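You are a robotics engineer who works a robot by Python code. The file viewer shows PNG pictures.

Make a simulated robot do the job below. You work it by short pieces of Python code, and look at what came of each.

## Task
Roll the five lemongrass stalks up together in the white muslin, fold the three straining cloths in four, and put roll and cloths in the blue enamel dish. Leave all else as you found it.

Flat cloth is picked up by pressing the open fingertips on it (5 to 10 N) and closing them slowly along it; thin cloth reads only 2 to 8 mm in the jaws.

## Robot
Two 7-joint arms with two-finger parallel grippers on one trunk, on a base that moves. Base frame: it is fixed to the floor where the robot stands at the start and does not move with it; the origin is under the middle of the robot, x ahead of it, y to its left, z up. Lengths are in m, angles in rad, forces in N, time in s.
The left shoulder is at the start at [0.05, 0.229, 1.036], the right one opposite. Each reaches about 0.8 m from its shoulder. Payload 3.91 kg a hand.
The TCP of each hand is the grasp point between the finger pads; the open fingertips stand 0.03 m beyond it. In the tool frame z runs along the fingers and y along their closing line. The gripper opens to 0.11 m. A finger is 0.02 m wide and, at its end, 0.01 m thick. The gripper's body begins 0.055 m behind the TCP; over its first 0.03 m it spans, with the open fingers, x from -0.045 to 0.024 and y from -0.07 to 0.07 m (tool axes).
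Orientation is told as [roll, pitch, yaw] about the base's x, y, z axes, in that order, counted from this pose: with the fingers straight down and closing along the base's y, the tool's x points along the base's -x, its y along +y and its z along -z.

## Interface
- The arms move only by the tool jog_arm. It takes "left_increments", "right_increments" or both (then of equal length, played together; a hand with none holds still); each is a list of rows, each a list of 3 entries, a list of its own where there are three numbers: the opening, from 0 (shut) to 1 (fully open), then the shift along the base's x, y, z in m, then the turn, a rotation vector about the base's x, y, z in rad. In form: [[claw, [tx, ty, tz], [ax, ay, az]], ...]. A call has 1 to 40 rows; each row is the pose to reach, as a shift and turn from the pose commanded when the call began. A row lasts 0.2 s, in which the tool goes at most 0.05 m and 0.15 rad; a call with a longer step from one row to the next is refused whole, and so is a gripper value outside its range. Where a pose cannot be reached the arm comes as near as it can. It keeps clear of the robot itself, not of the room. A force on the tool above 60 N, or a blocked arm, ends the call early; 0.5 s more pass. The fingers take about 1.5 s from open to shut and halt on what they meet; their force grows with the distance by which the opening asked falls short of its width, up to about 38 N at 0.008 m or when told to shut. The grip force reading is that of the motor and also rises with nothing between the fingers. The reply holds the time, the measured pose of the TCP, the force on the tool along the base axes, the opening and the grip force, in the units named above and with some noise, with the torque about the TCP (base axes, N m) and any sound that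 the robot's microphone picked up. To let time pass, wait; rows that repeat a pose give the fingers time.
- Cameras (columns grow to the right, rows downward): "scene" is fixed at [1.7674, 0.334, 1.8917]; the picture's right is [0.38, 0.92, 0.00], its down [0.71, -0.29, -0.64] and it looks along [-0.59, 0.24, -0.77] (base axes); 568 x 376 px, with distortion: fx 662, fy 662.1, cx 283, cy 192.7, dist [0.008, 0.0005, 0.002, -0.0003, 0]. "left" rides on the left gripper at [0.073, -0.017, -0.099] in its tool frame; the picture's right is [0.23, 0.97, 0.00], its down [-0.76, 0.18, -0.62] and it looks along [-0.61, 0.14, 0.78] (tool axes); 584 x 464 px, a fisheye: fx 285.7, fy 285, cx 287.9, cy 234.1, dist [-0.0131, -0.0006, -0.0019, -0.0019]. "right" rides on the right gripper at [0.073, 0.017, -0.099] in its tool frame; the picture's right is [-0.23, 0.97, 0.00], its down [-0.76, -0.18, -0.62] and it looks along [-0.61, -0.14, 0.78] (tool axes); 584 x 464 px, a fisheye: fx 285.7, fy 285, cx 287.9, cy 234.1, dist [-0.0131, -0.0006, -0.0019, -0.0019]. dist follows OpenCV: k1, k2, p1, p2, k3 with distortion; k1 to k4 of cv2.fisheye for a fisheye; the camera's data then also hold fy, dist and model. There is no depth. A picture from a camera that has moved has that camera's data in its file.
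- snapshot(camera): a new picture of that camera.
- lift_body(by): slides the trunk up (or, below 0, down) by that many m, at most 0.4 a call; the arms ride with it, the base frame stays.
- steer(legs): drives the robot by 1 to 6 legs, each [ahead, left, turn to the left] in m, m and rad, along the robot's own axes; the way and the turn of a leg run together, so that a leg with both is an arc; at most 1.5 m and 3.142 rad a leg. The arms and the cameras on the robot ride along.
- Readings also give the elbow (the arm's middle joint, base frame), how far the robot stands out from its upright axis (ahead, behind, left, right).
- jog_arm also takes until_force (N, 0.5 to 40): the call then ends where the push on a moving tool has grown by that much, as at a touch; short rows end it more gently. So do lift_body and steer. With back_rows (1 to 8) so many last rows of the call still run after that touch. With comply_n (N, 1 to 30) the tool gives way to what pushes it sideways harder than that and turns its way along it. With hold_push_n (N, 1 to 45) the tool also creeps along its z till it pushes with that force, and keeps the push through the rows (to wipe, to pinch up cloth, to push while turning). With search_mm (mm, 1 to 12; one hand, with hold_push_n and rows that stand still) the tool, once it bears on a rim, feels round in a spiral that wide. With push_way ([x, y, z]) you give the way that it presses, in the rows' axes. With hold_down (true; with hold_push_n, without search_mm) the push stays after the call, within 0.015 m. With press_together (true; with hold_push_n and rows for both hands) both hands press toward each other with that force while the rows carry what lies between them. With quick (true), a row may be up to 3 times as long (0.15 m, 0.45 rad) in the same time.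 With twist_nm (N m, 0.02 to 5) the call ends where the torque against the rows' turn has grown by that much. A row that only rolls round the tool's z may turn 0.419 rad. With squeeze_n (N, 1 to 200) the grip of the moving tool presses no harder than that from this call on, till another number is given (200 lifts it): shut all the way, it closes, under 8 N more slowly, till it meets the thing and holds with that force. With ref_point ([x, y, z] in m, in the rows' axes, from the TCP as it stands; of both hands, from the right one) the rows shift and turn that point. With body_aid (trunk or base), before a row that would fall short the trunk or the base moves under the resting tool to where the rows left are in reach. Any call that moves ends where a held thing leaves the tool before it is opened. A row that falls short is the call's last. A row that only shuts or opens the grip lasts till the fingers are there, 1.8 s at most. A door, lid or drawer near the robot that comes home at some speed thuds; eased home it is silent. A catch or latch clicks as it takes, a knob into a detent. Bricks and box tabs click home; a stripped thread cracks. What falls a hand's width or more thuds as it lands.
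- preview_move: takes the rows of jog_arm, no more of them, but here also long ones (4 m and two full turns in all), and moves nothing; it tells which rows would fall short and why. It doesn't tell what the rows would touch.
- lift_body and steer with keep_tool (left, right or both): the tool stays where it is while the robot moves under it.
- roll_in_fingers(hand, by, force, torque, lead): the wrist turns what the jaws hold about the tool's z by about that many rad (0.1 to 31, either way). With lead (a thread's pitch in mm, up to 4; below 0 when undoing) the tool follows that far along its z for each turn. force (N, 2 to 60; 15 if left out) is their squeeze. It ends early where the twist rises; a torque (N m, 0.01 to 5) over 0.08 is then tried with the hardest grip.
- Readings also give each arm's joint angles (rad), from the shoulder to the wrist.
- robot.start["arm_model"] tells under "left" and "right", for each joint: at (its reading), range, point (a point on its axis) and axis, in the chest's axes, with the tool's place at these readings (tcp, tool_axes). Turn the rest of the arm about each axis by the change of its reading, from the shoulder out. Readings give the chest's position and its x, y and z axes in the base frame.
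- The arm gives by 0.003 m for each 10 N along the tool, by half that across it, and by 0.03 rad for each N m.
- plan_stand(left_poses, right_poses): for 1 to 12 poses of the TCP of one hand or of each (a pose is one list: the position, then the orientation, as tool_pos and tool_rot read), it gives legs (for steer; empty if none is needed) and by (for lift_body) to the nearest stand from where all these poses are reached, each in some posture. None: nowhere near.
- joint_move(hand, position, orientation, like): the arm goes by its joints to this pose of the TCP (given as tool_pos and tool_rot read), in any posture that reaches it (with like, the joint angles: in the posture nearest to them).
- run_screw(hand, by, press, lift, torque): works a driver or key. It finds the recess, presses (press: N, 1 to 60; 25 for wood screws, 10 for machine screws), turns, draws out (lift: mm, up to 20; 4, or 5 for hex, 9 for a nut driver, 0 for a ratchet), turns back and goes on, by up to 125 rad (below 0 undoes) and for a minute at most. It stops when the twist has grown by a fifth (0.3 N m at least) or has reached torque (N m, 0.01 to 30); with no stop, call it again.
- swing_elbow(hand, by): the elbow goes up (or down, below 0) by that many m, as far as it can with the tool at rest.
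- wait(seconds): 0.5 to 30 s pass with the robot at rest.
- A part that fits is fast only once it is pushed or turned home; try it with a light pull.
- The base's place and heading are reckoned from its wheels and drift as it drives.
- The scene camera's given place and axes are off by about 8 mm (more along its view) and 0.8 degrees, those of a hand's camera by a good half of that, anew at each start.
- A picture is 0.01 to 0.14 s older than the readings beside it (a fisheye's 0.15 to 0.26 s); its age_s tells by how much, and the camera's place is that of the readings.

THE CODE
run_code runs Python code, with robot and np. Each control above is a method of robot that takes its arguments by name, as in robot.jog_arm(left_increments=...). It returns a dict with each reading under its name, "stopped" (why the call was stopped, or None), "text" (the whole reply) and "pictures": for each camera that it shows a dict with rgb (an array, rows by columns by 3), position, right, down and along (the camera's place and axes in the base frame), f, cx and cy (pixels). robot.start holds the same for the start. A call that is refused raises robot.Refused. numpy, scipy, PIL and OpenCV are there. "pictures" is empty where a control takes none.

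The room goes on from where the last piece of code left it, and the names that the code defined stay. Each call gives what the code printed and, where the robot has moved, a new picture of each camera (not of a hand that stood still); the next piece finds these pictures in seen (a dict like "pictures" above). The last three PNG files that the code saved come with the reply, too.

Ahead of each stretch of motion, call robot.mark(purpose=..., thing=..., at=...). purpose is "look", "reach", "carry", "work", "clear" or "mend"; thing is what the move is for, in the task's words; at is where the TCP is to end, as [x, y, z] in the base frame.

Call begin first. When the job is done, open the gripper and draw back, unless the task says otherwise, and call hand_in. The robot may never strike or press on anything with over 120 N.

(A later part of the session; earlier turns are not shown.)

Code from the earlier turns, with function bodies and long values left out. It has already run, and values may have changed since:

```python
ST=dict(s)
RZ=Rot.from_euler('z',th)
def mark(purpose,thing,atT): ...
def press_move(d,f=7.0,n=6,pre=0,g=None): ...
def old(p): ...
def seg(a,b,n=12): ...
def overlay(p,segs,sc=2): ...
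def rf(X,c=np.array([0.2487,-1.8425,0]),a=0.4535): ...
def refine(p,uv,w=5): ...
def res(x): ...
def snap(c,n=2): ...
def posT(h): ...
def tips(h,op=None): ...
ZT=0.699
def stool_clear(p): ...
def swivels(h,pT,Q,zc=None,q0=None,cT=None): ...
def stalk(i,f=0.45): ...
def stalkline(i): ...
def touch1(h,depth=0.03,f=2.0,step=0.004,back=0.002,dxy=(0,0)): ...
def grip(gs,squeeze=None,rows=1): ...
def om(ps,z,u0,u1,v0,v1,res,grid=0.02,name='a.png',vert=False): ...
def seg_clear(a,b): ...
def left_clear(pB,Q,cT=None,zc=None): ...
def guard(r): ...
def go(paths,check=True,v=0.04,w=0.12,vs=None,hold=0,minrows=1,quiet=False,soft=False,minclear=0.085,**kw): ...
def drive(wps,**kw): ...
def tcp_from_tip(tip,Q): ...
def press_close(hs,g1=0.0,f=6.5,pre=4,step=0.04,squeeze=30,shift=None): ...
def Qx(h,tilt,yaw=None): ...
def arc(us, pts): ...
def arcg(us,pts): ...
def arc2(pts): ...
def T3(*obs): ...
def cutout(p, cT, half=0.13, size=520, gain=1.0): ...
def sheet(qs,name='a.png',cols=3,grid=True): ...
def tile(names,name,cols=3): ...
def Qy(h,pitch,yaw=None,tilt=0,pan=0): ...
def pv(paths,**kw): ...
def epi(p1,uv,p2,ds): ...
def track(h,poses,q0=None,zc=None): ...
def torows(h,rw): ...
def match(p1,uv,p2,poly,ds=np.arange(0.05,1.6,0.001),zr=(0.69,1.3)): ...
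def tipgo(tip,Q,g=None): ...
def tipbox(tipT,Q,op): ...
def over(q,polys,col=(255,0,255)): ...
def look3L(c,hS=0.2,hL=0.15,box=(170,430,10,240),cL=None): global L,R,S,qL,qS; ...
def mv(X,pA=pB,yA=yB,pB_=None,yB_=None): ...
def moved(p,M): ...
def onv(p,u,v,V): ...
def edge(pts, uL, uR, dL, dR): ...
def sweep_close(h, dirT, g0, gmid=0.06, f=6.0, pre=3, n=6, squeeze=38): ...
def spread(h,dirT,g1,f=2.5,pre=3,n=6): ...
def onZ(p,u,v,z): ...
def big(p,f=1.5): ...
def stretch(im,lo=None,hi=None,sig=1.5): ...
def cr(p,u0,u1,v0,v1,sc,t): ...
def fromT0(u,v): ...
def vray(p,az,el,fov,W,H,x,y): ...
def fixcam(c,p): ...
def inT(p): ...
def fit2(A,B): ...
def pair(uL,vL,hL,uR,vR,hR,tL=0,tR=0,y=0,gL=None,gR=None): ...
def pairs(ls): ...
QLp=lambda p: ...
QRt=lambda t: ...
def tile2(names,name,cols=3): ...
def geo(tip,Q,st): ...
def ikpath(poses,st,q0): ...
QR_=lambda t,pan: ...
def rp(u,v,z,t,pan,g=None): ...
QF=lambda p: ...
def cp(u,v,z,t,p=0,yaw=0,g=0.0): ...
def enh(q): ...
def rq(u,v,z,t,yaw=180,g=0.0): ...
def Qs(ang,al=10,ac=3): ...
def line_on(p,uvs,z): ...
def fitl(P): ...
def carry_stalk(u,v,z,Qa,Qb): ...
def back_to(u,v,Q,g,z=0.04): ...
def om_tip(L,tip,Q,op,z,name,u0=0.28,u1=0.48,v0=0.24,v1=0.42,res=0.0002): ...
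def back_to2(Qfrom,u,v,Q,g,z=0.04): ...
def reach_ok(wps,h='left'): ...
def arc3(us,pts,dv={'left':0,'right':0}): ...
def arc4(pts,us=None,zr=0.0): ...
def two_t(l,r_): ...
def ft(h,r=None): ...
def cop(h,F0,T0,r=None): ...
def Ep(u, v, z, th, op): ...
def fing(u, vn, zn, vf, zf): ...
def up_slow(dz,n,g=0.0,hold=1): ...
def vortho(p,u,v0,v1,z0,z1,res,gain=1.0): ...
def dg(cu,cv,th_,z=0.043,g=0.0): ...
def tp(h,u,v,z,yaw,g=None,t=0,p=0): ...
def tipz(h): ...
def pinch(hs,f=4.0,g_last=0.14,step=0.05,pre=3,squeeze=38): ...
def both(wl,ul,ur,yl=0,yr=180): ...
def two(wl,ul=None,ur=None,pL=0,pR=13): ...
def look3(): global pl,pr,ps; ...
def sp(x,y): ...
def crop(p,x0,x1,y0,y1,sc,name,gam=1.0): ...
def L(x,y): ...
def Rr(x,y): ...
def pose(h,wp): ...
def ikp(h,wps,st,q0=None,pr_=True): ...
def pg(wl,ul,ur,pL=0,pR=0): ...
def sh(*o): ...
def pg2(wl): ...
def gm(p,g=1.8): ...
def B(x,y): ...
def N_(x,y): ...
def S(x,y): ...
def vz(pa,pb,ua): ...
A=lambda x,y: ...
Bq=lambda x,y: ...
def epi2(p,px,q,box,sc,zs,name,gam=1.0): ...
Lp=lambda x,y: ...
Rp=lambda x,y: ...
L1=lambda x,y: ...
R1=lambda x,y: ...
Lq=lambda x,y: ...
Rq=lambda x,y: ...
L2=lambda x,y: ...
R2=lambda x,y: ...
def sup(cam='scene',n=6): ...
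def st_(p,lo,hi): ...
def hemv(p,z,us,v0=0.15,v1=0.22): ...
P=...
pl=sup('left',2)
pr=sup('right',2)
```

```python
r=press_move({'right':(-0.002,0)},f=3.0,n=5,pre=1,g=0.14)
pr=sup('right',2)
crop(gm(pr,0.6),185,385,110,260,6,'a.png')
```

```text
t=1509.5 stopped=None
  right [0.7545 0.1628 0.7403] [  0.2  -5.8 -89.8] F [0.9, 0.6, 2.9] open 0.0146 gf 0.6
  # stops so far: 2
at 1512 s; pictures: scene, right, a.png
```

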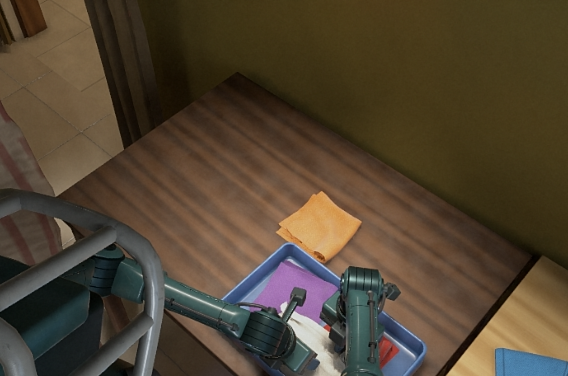

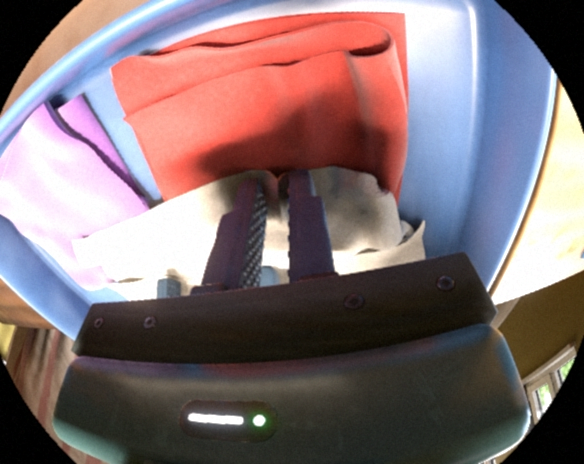

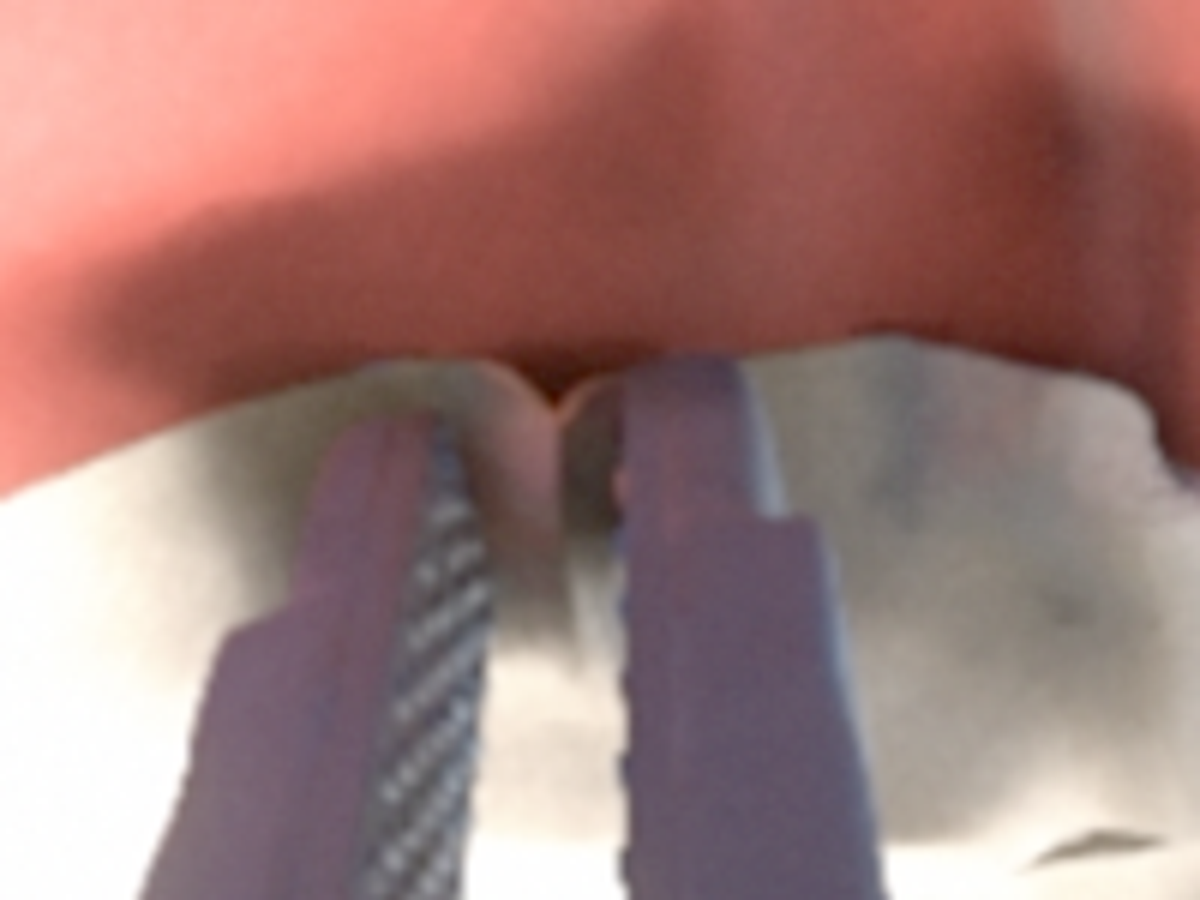

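```python
r=grip({'right':0.0},squeeze=38)
mark('work','white muslin',[0.755,0.165,ZT+0.056])
r=go({'right':[tp('right',0.754,0.163,0.026,270,0,-6,0)]},v=0.005,soft=True)
look3()
```

```text
t=1514.9 stopped=None
  right [0.754  0.1627 0.7402] [  0.4  -6.  -89.9] F [0.4, 0.5, 3.0] open 0.002 gf 38.1
  # stops so far: 2
t=1517.0 stopped=None
  right [0.7538 0.166  0.7534] [ -0.2  -6.1 -89.9] F [0.8, -0.1, 0.2] open 0.002 gf 38.1
  # stops so far: 2
  elbows [ 0.4194 -0.1117  0.964 ] [ 0.9281 -0.051   1.0191]
at 1521 s; pictures: scene, right, m1.png, m2.png, m3.png
```

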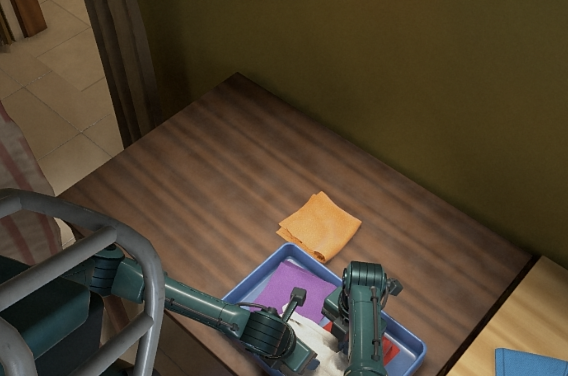

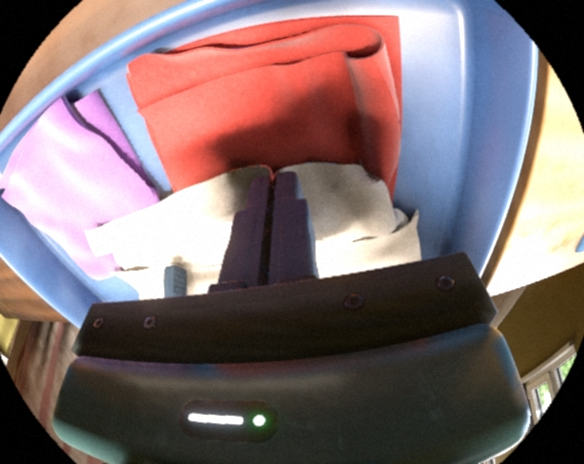

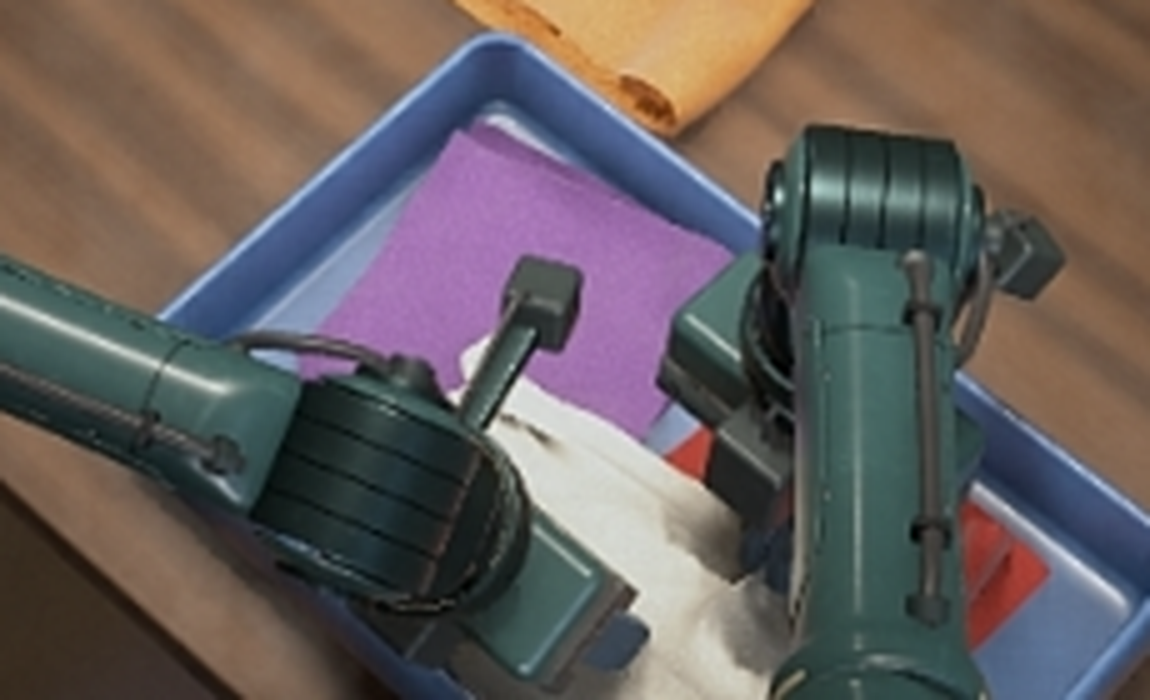

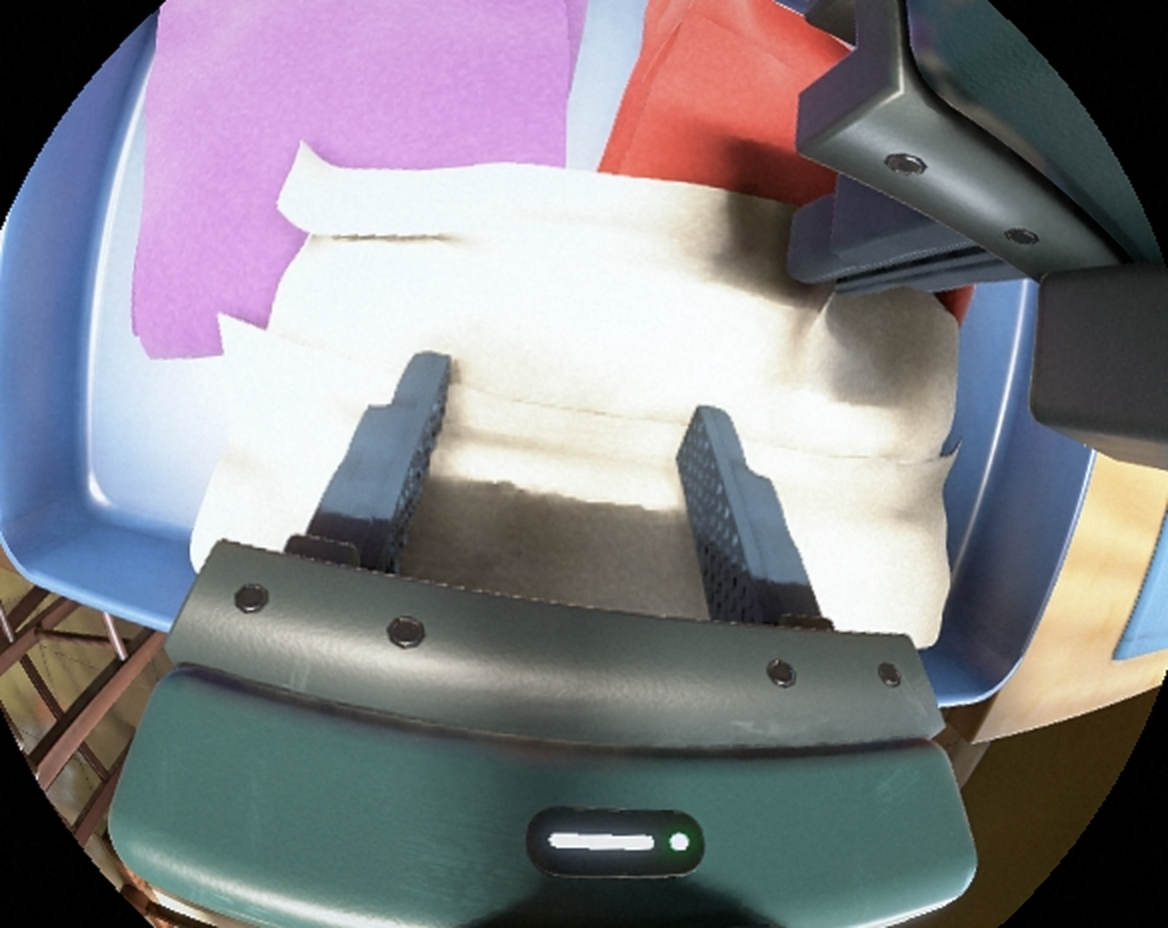

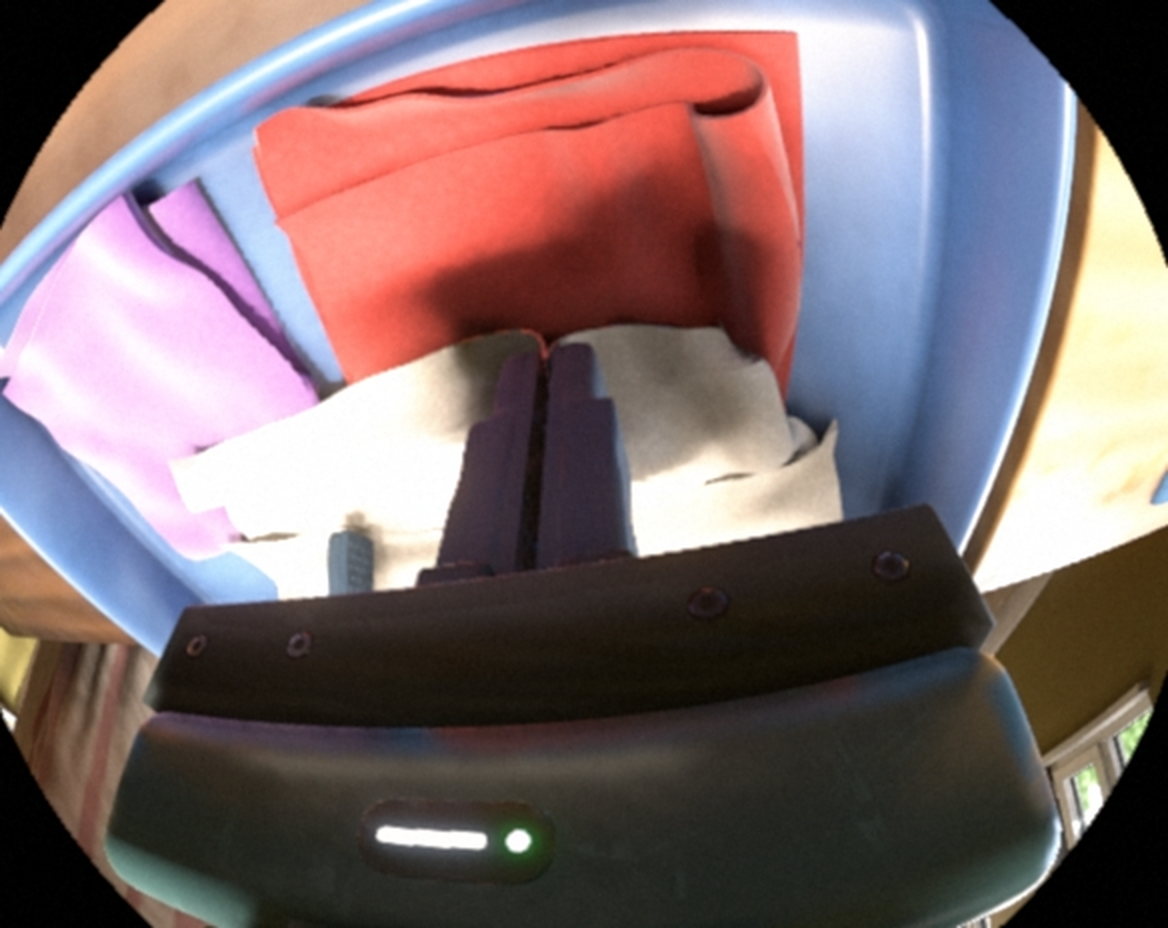

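```python
pl_b=pl; pr_b=pr
P={'left':[tp('left',0.688,0.106,0.0183,-90,0.62,25,0),tp('left',0.688,0.106,0.0183,-90,0.62,25,0)],'right':[tp('right',0.754,0.17,0.025,270,0,-4,0),tp('right',0.753,0.192,0.024,270,0,3,0)]}
r=go(P,v=0.004,soft=True,until_force=5)
print(RZ.inv().apply(ST['left_ft_force']),RZ.inv().apply(ST['right_ft_force']))
look3()
```

```text
t=1527.1 stopped=None
  left [0.6883 0.0938 0.7448] [  0.2  25.  -89.6] F [-1.1, 1.8, -0.4] open 0.0666 gf 0.2
  right [0.7534 0.1904 0.7526] [  0.3   3.  -89.8] F [1.5, -1.1, 0.2] open 0.002 gf 38.0
  # stops so far: 2
  elbows [ 0.4194 -0.1117  0.964 ] [ 0.9349 -0.0523  1.017 ]
[ 0.1622  2.1033 -0.4   ] [ 0.572 -1.77   0.2  ]
at 1527 s; pictures: scene, right, m1.png, m2.png, m3.png
```

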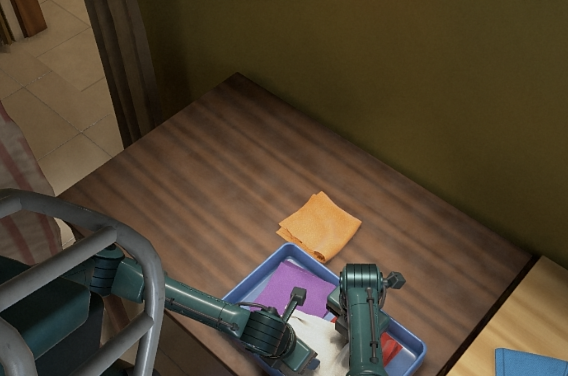

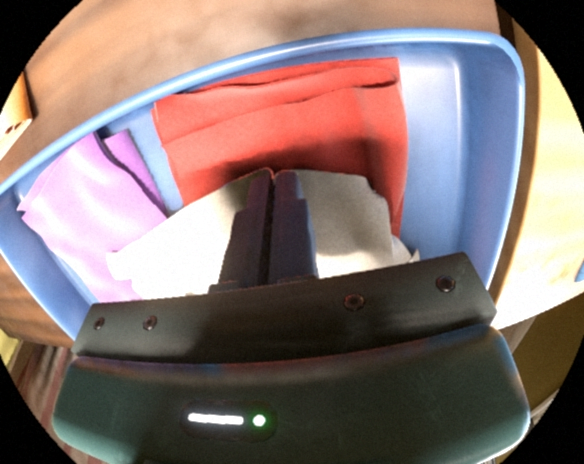

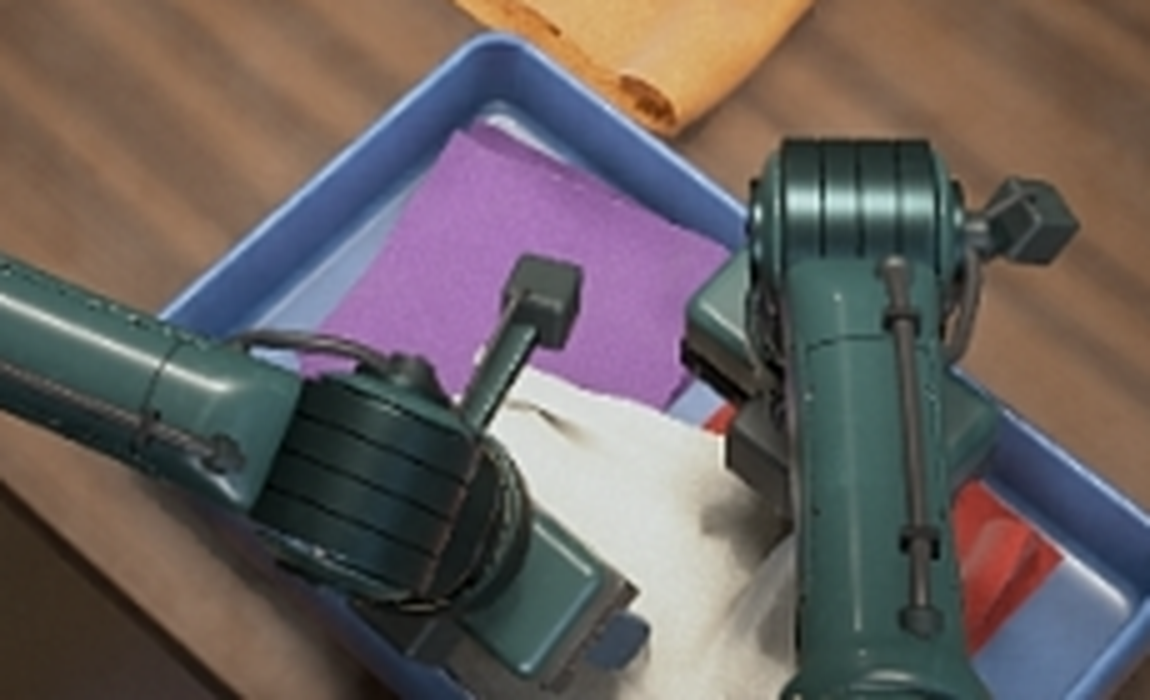

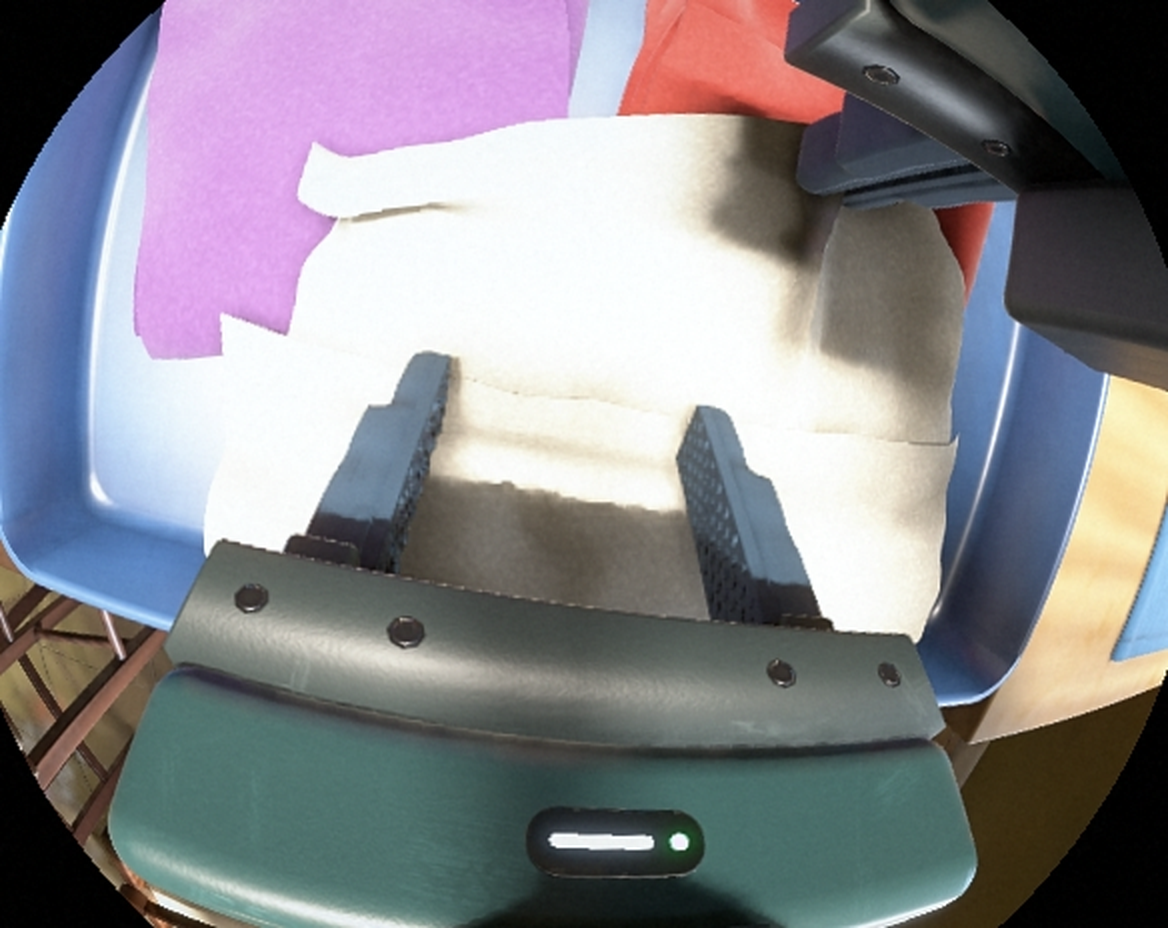

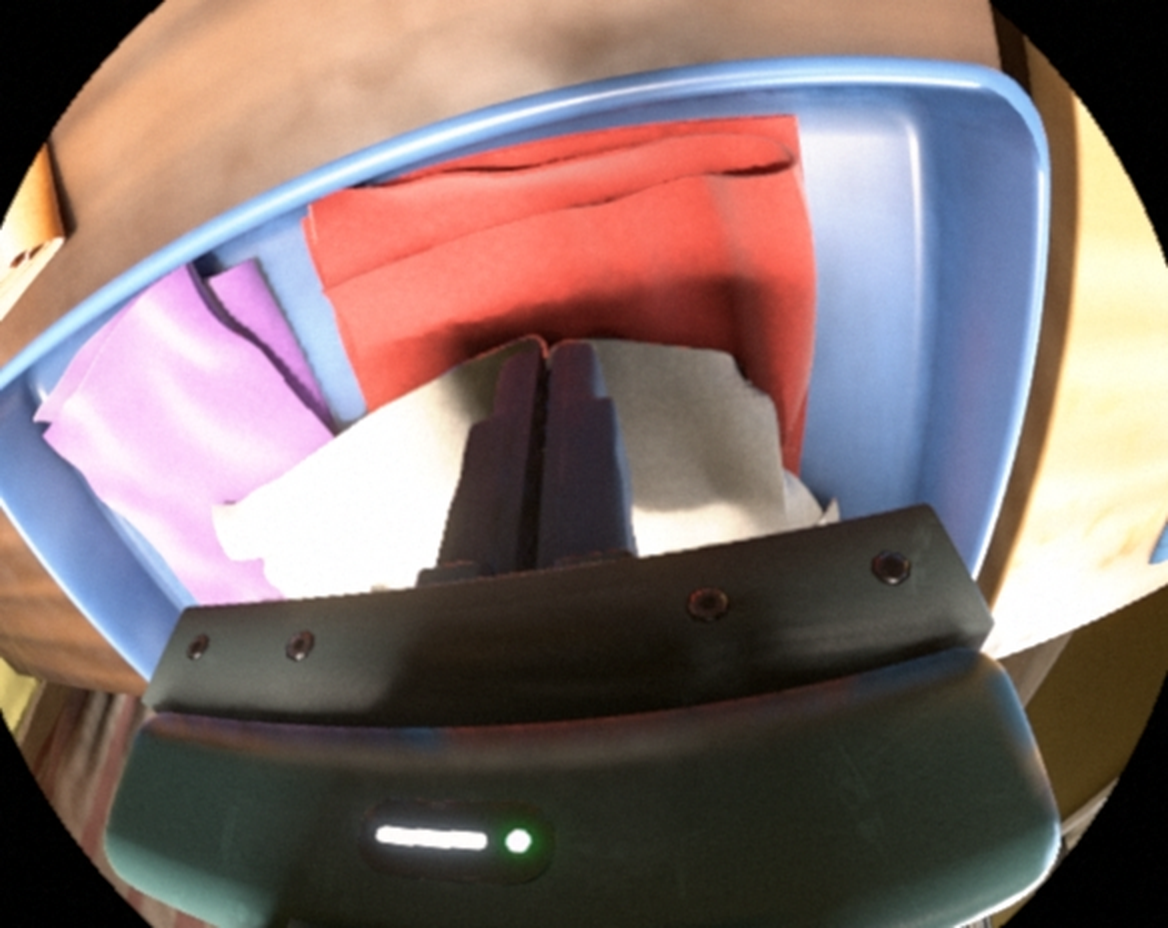

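```python
P={'right':[tp('right',0.750,0.207,0.032,270,0,8,0)]}
r=go(P,v=0.003,soft=True,until_force=2.0)
print(RZ.inv().apply(ST['left_ft_force']),RZ.inv().apply(ST['right_ft_force']))
look3()
```

```text
t=1529.0 stopped=None
  right [0.7503 0.2031 0.7615] [ -0.4   7.8 -90.2] F [1.5, -1.3, -0.3] open 0.002 gf 38.2
  # stops so far: 2
  elbows [ 0.4189 -0.1128  0.9641] [ 0.9416 -0.0512  1.0158]
[0.0315 1.5808 0.1   ] [ 0.4549 -1.9321 -0.3   ]
at 1532 s; pictures: scene, right, m1.png, m2.png, m3.png
```

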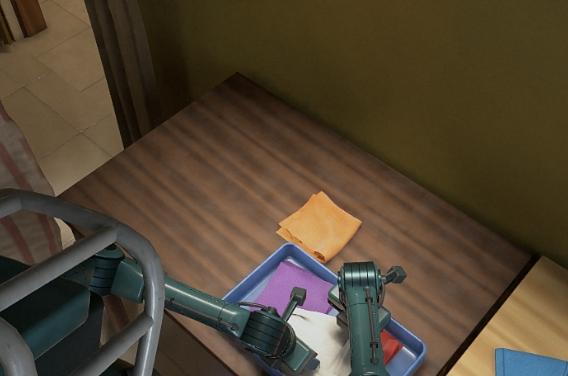

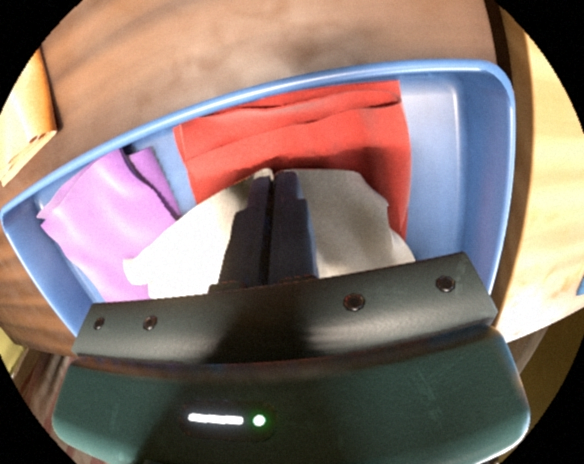

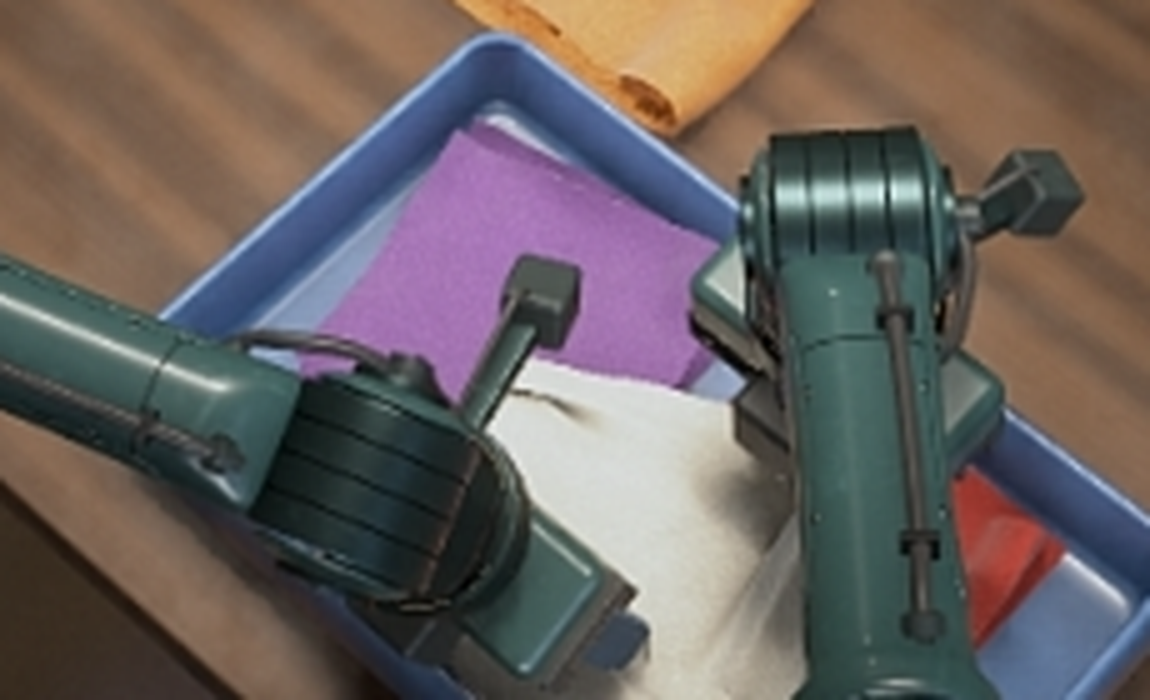

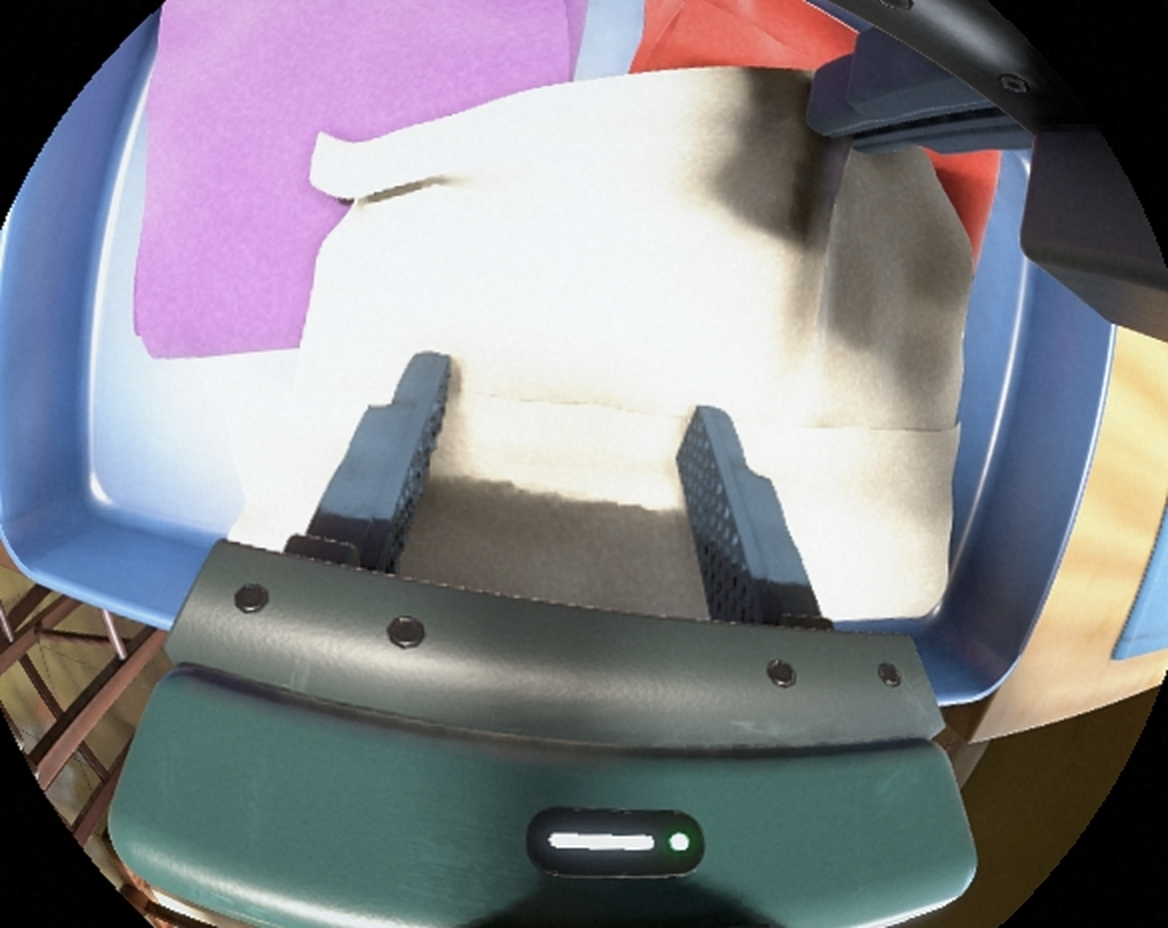

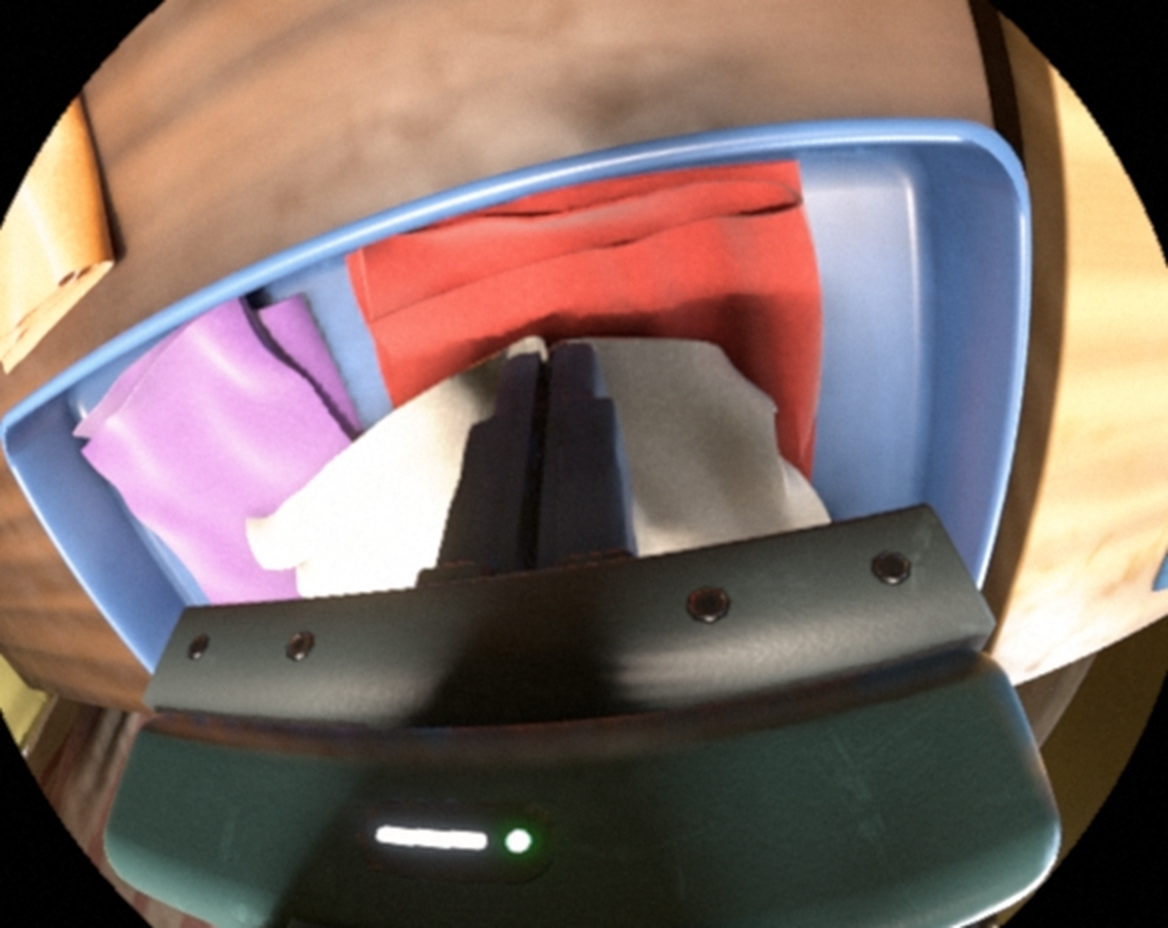

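```python
pl=sup('left',5); ps=sup('scene',4)
om([st_(pl,200,255),st_(pl,60,255)],ZT+0.015,0.56,0.88,0.04,0.23,0.00032,0.02,'c.png',True)
crop(st_(pl,225,255),90,270,40,290,5,'a.png')
```

```text
at 1541 s; pictures: c.png, a.png
```

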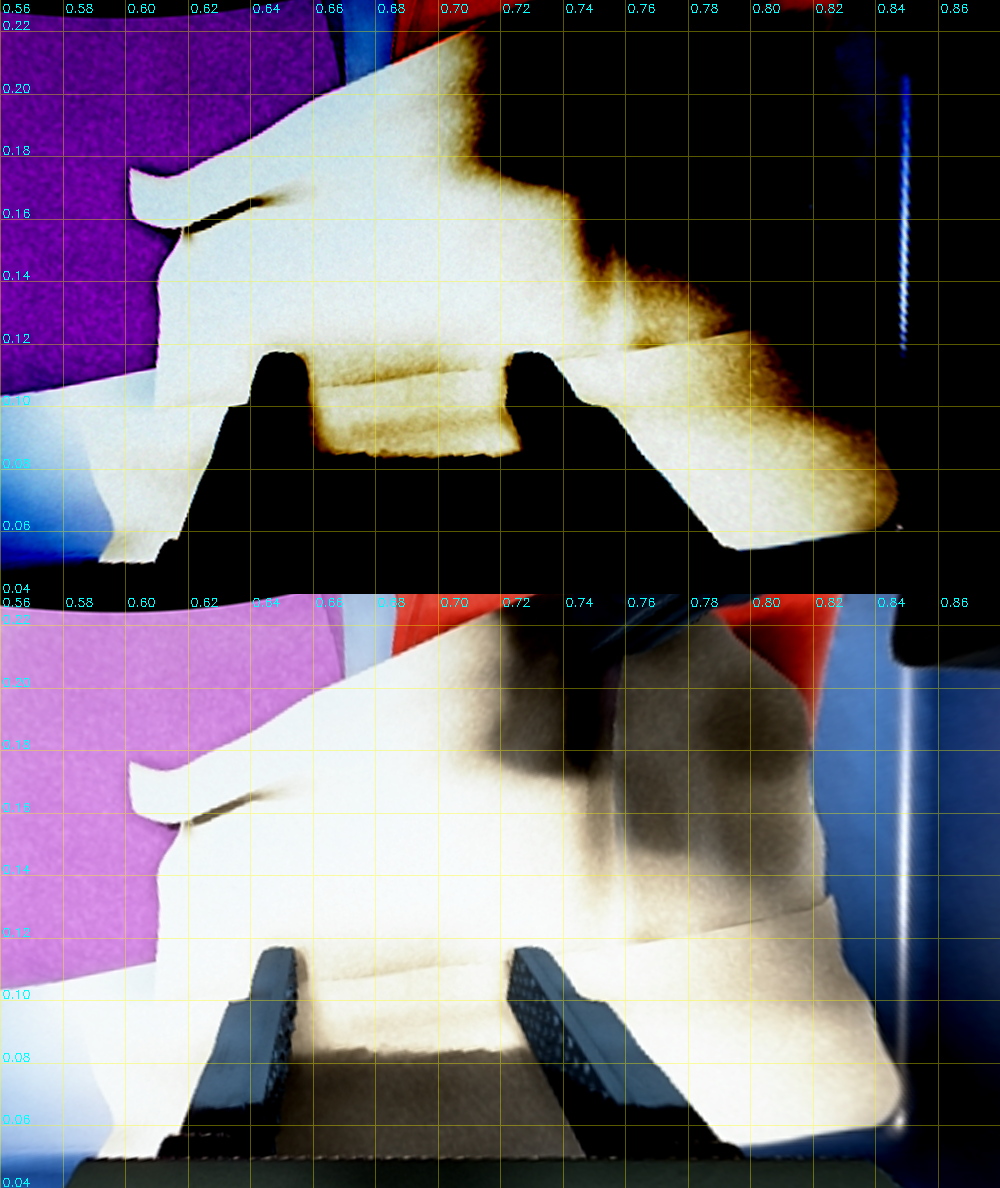

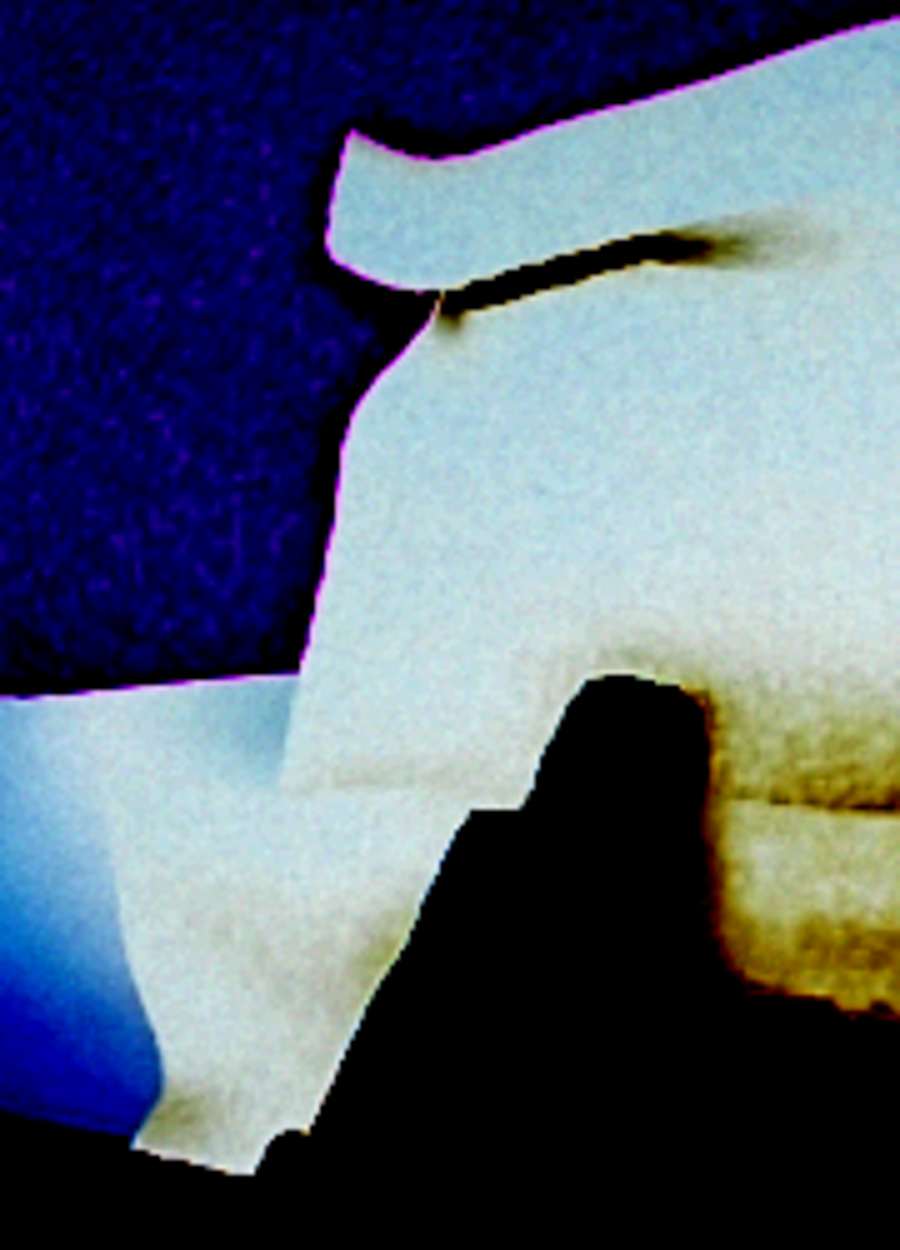

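```python
mark('reach','white muslin',[0.61,0.15,ZT+0.125])
P={'left':[tp('left',0.688,0.109,0.024,-90,0.62,25,0),tp('left',0.688,0.109,0.06,-90,0.6,25,0),tp('left',0.65,0.125,0.095,-55,0.45,15,-5),tp('left',0.612,0.15,0.10,0,0.3,0,-5)],
   'right':[tp('right',0.75,0.204,0.039,270,0,8,0),tp('right',0.75,0.194,0.055,270,0,8,0),tp('right',0.75,0.19,0.06,270,0,10,0),tp('right',0.75,0.172,0.076,270,0,20,3)]}
pv(P,v=0.012)
r=go(P,v=0.012,soft=True)
look3()
```

```text
19 rows; clear 0.1810448019991784 | every row is in reach
t=1545.5 stopped=None
  left [0.6093 0.1506 0.8289] [-0.2 -5.2 -0.3] F [-0.1, -0.4, -0.8] open 0.0336 gf 0.2
  right [0.7513 0.1616 0.8026] [ -2.8  20.1 -90.2] F [0.8, 0.2, 0.2] open 0.002 gf 38.1
  # stops so far: 2
  elbows [ 0.4259 -0.0957  0.9759] [ 1.0181 -0.0668  0.992 ]
at 1545 s; pictures: scene, right, left, m1.png, m2.png, m3.png
```

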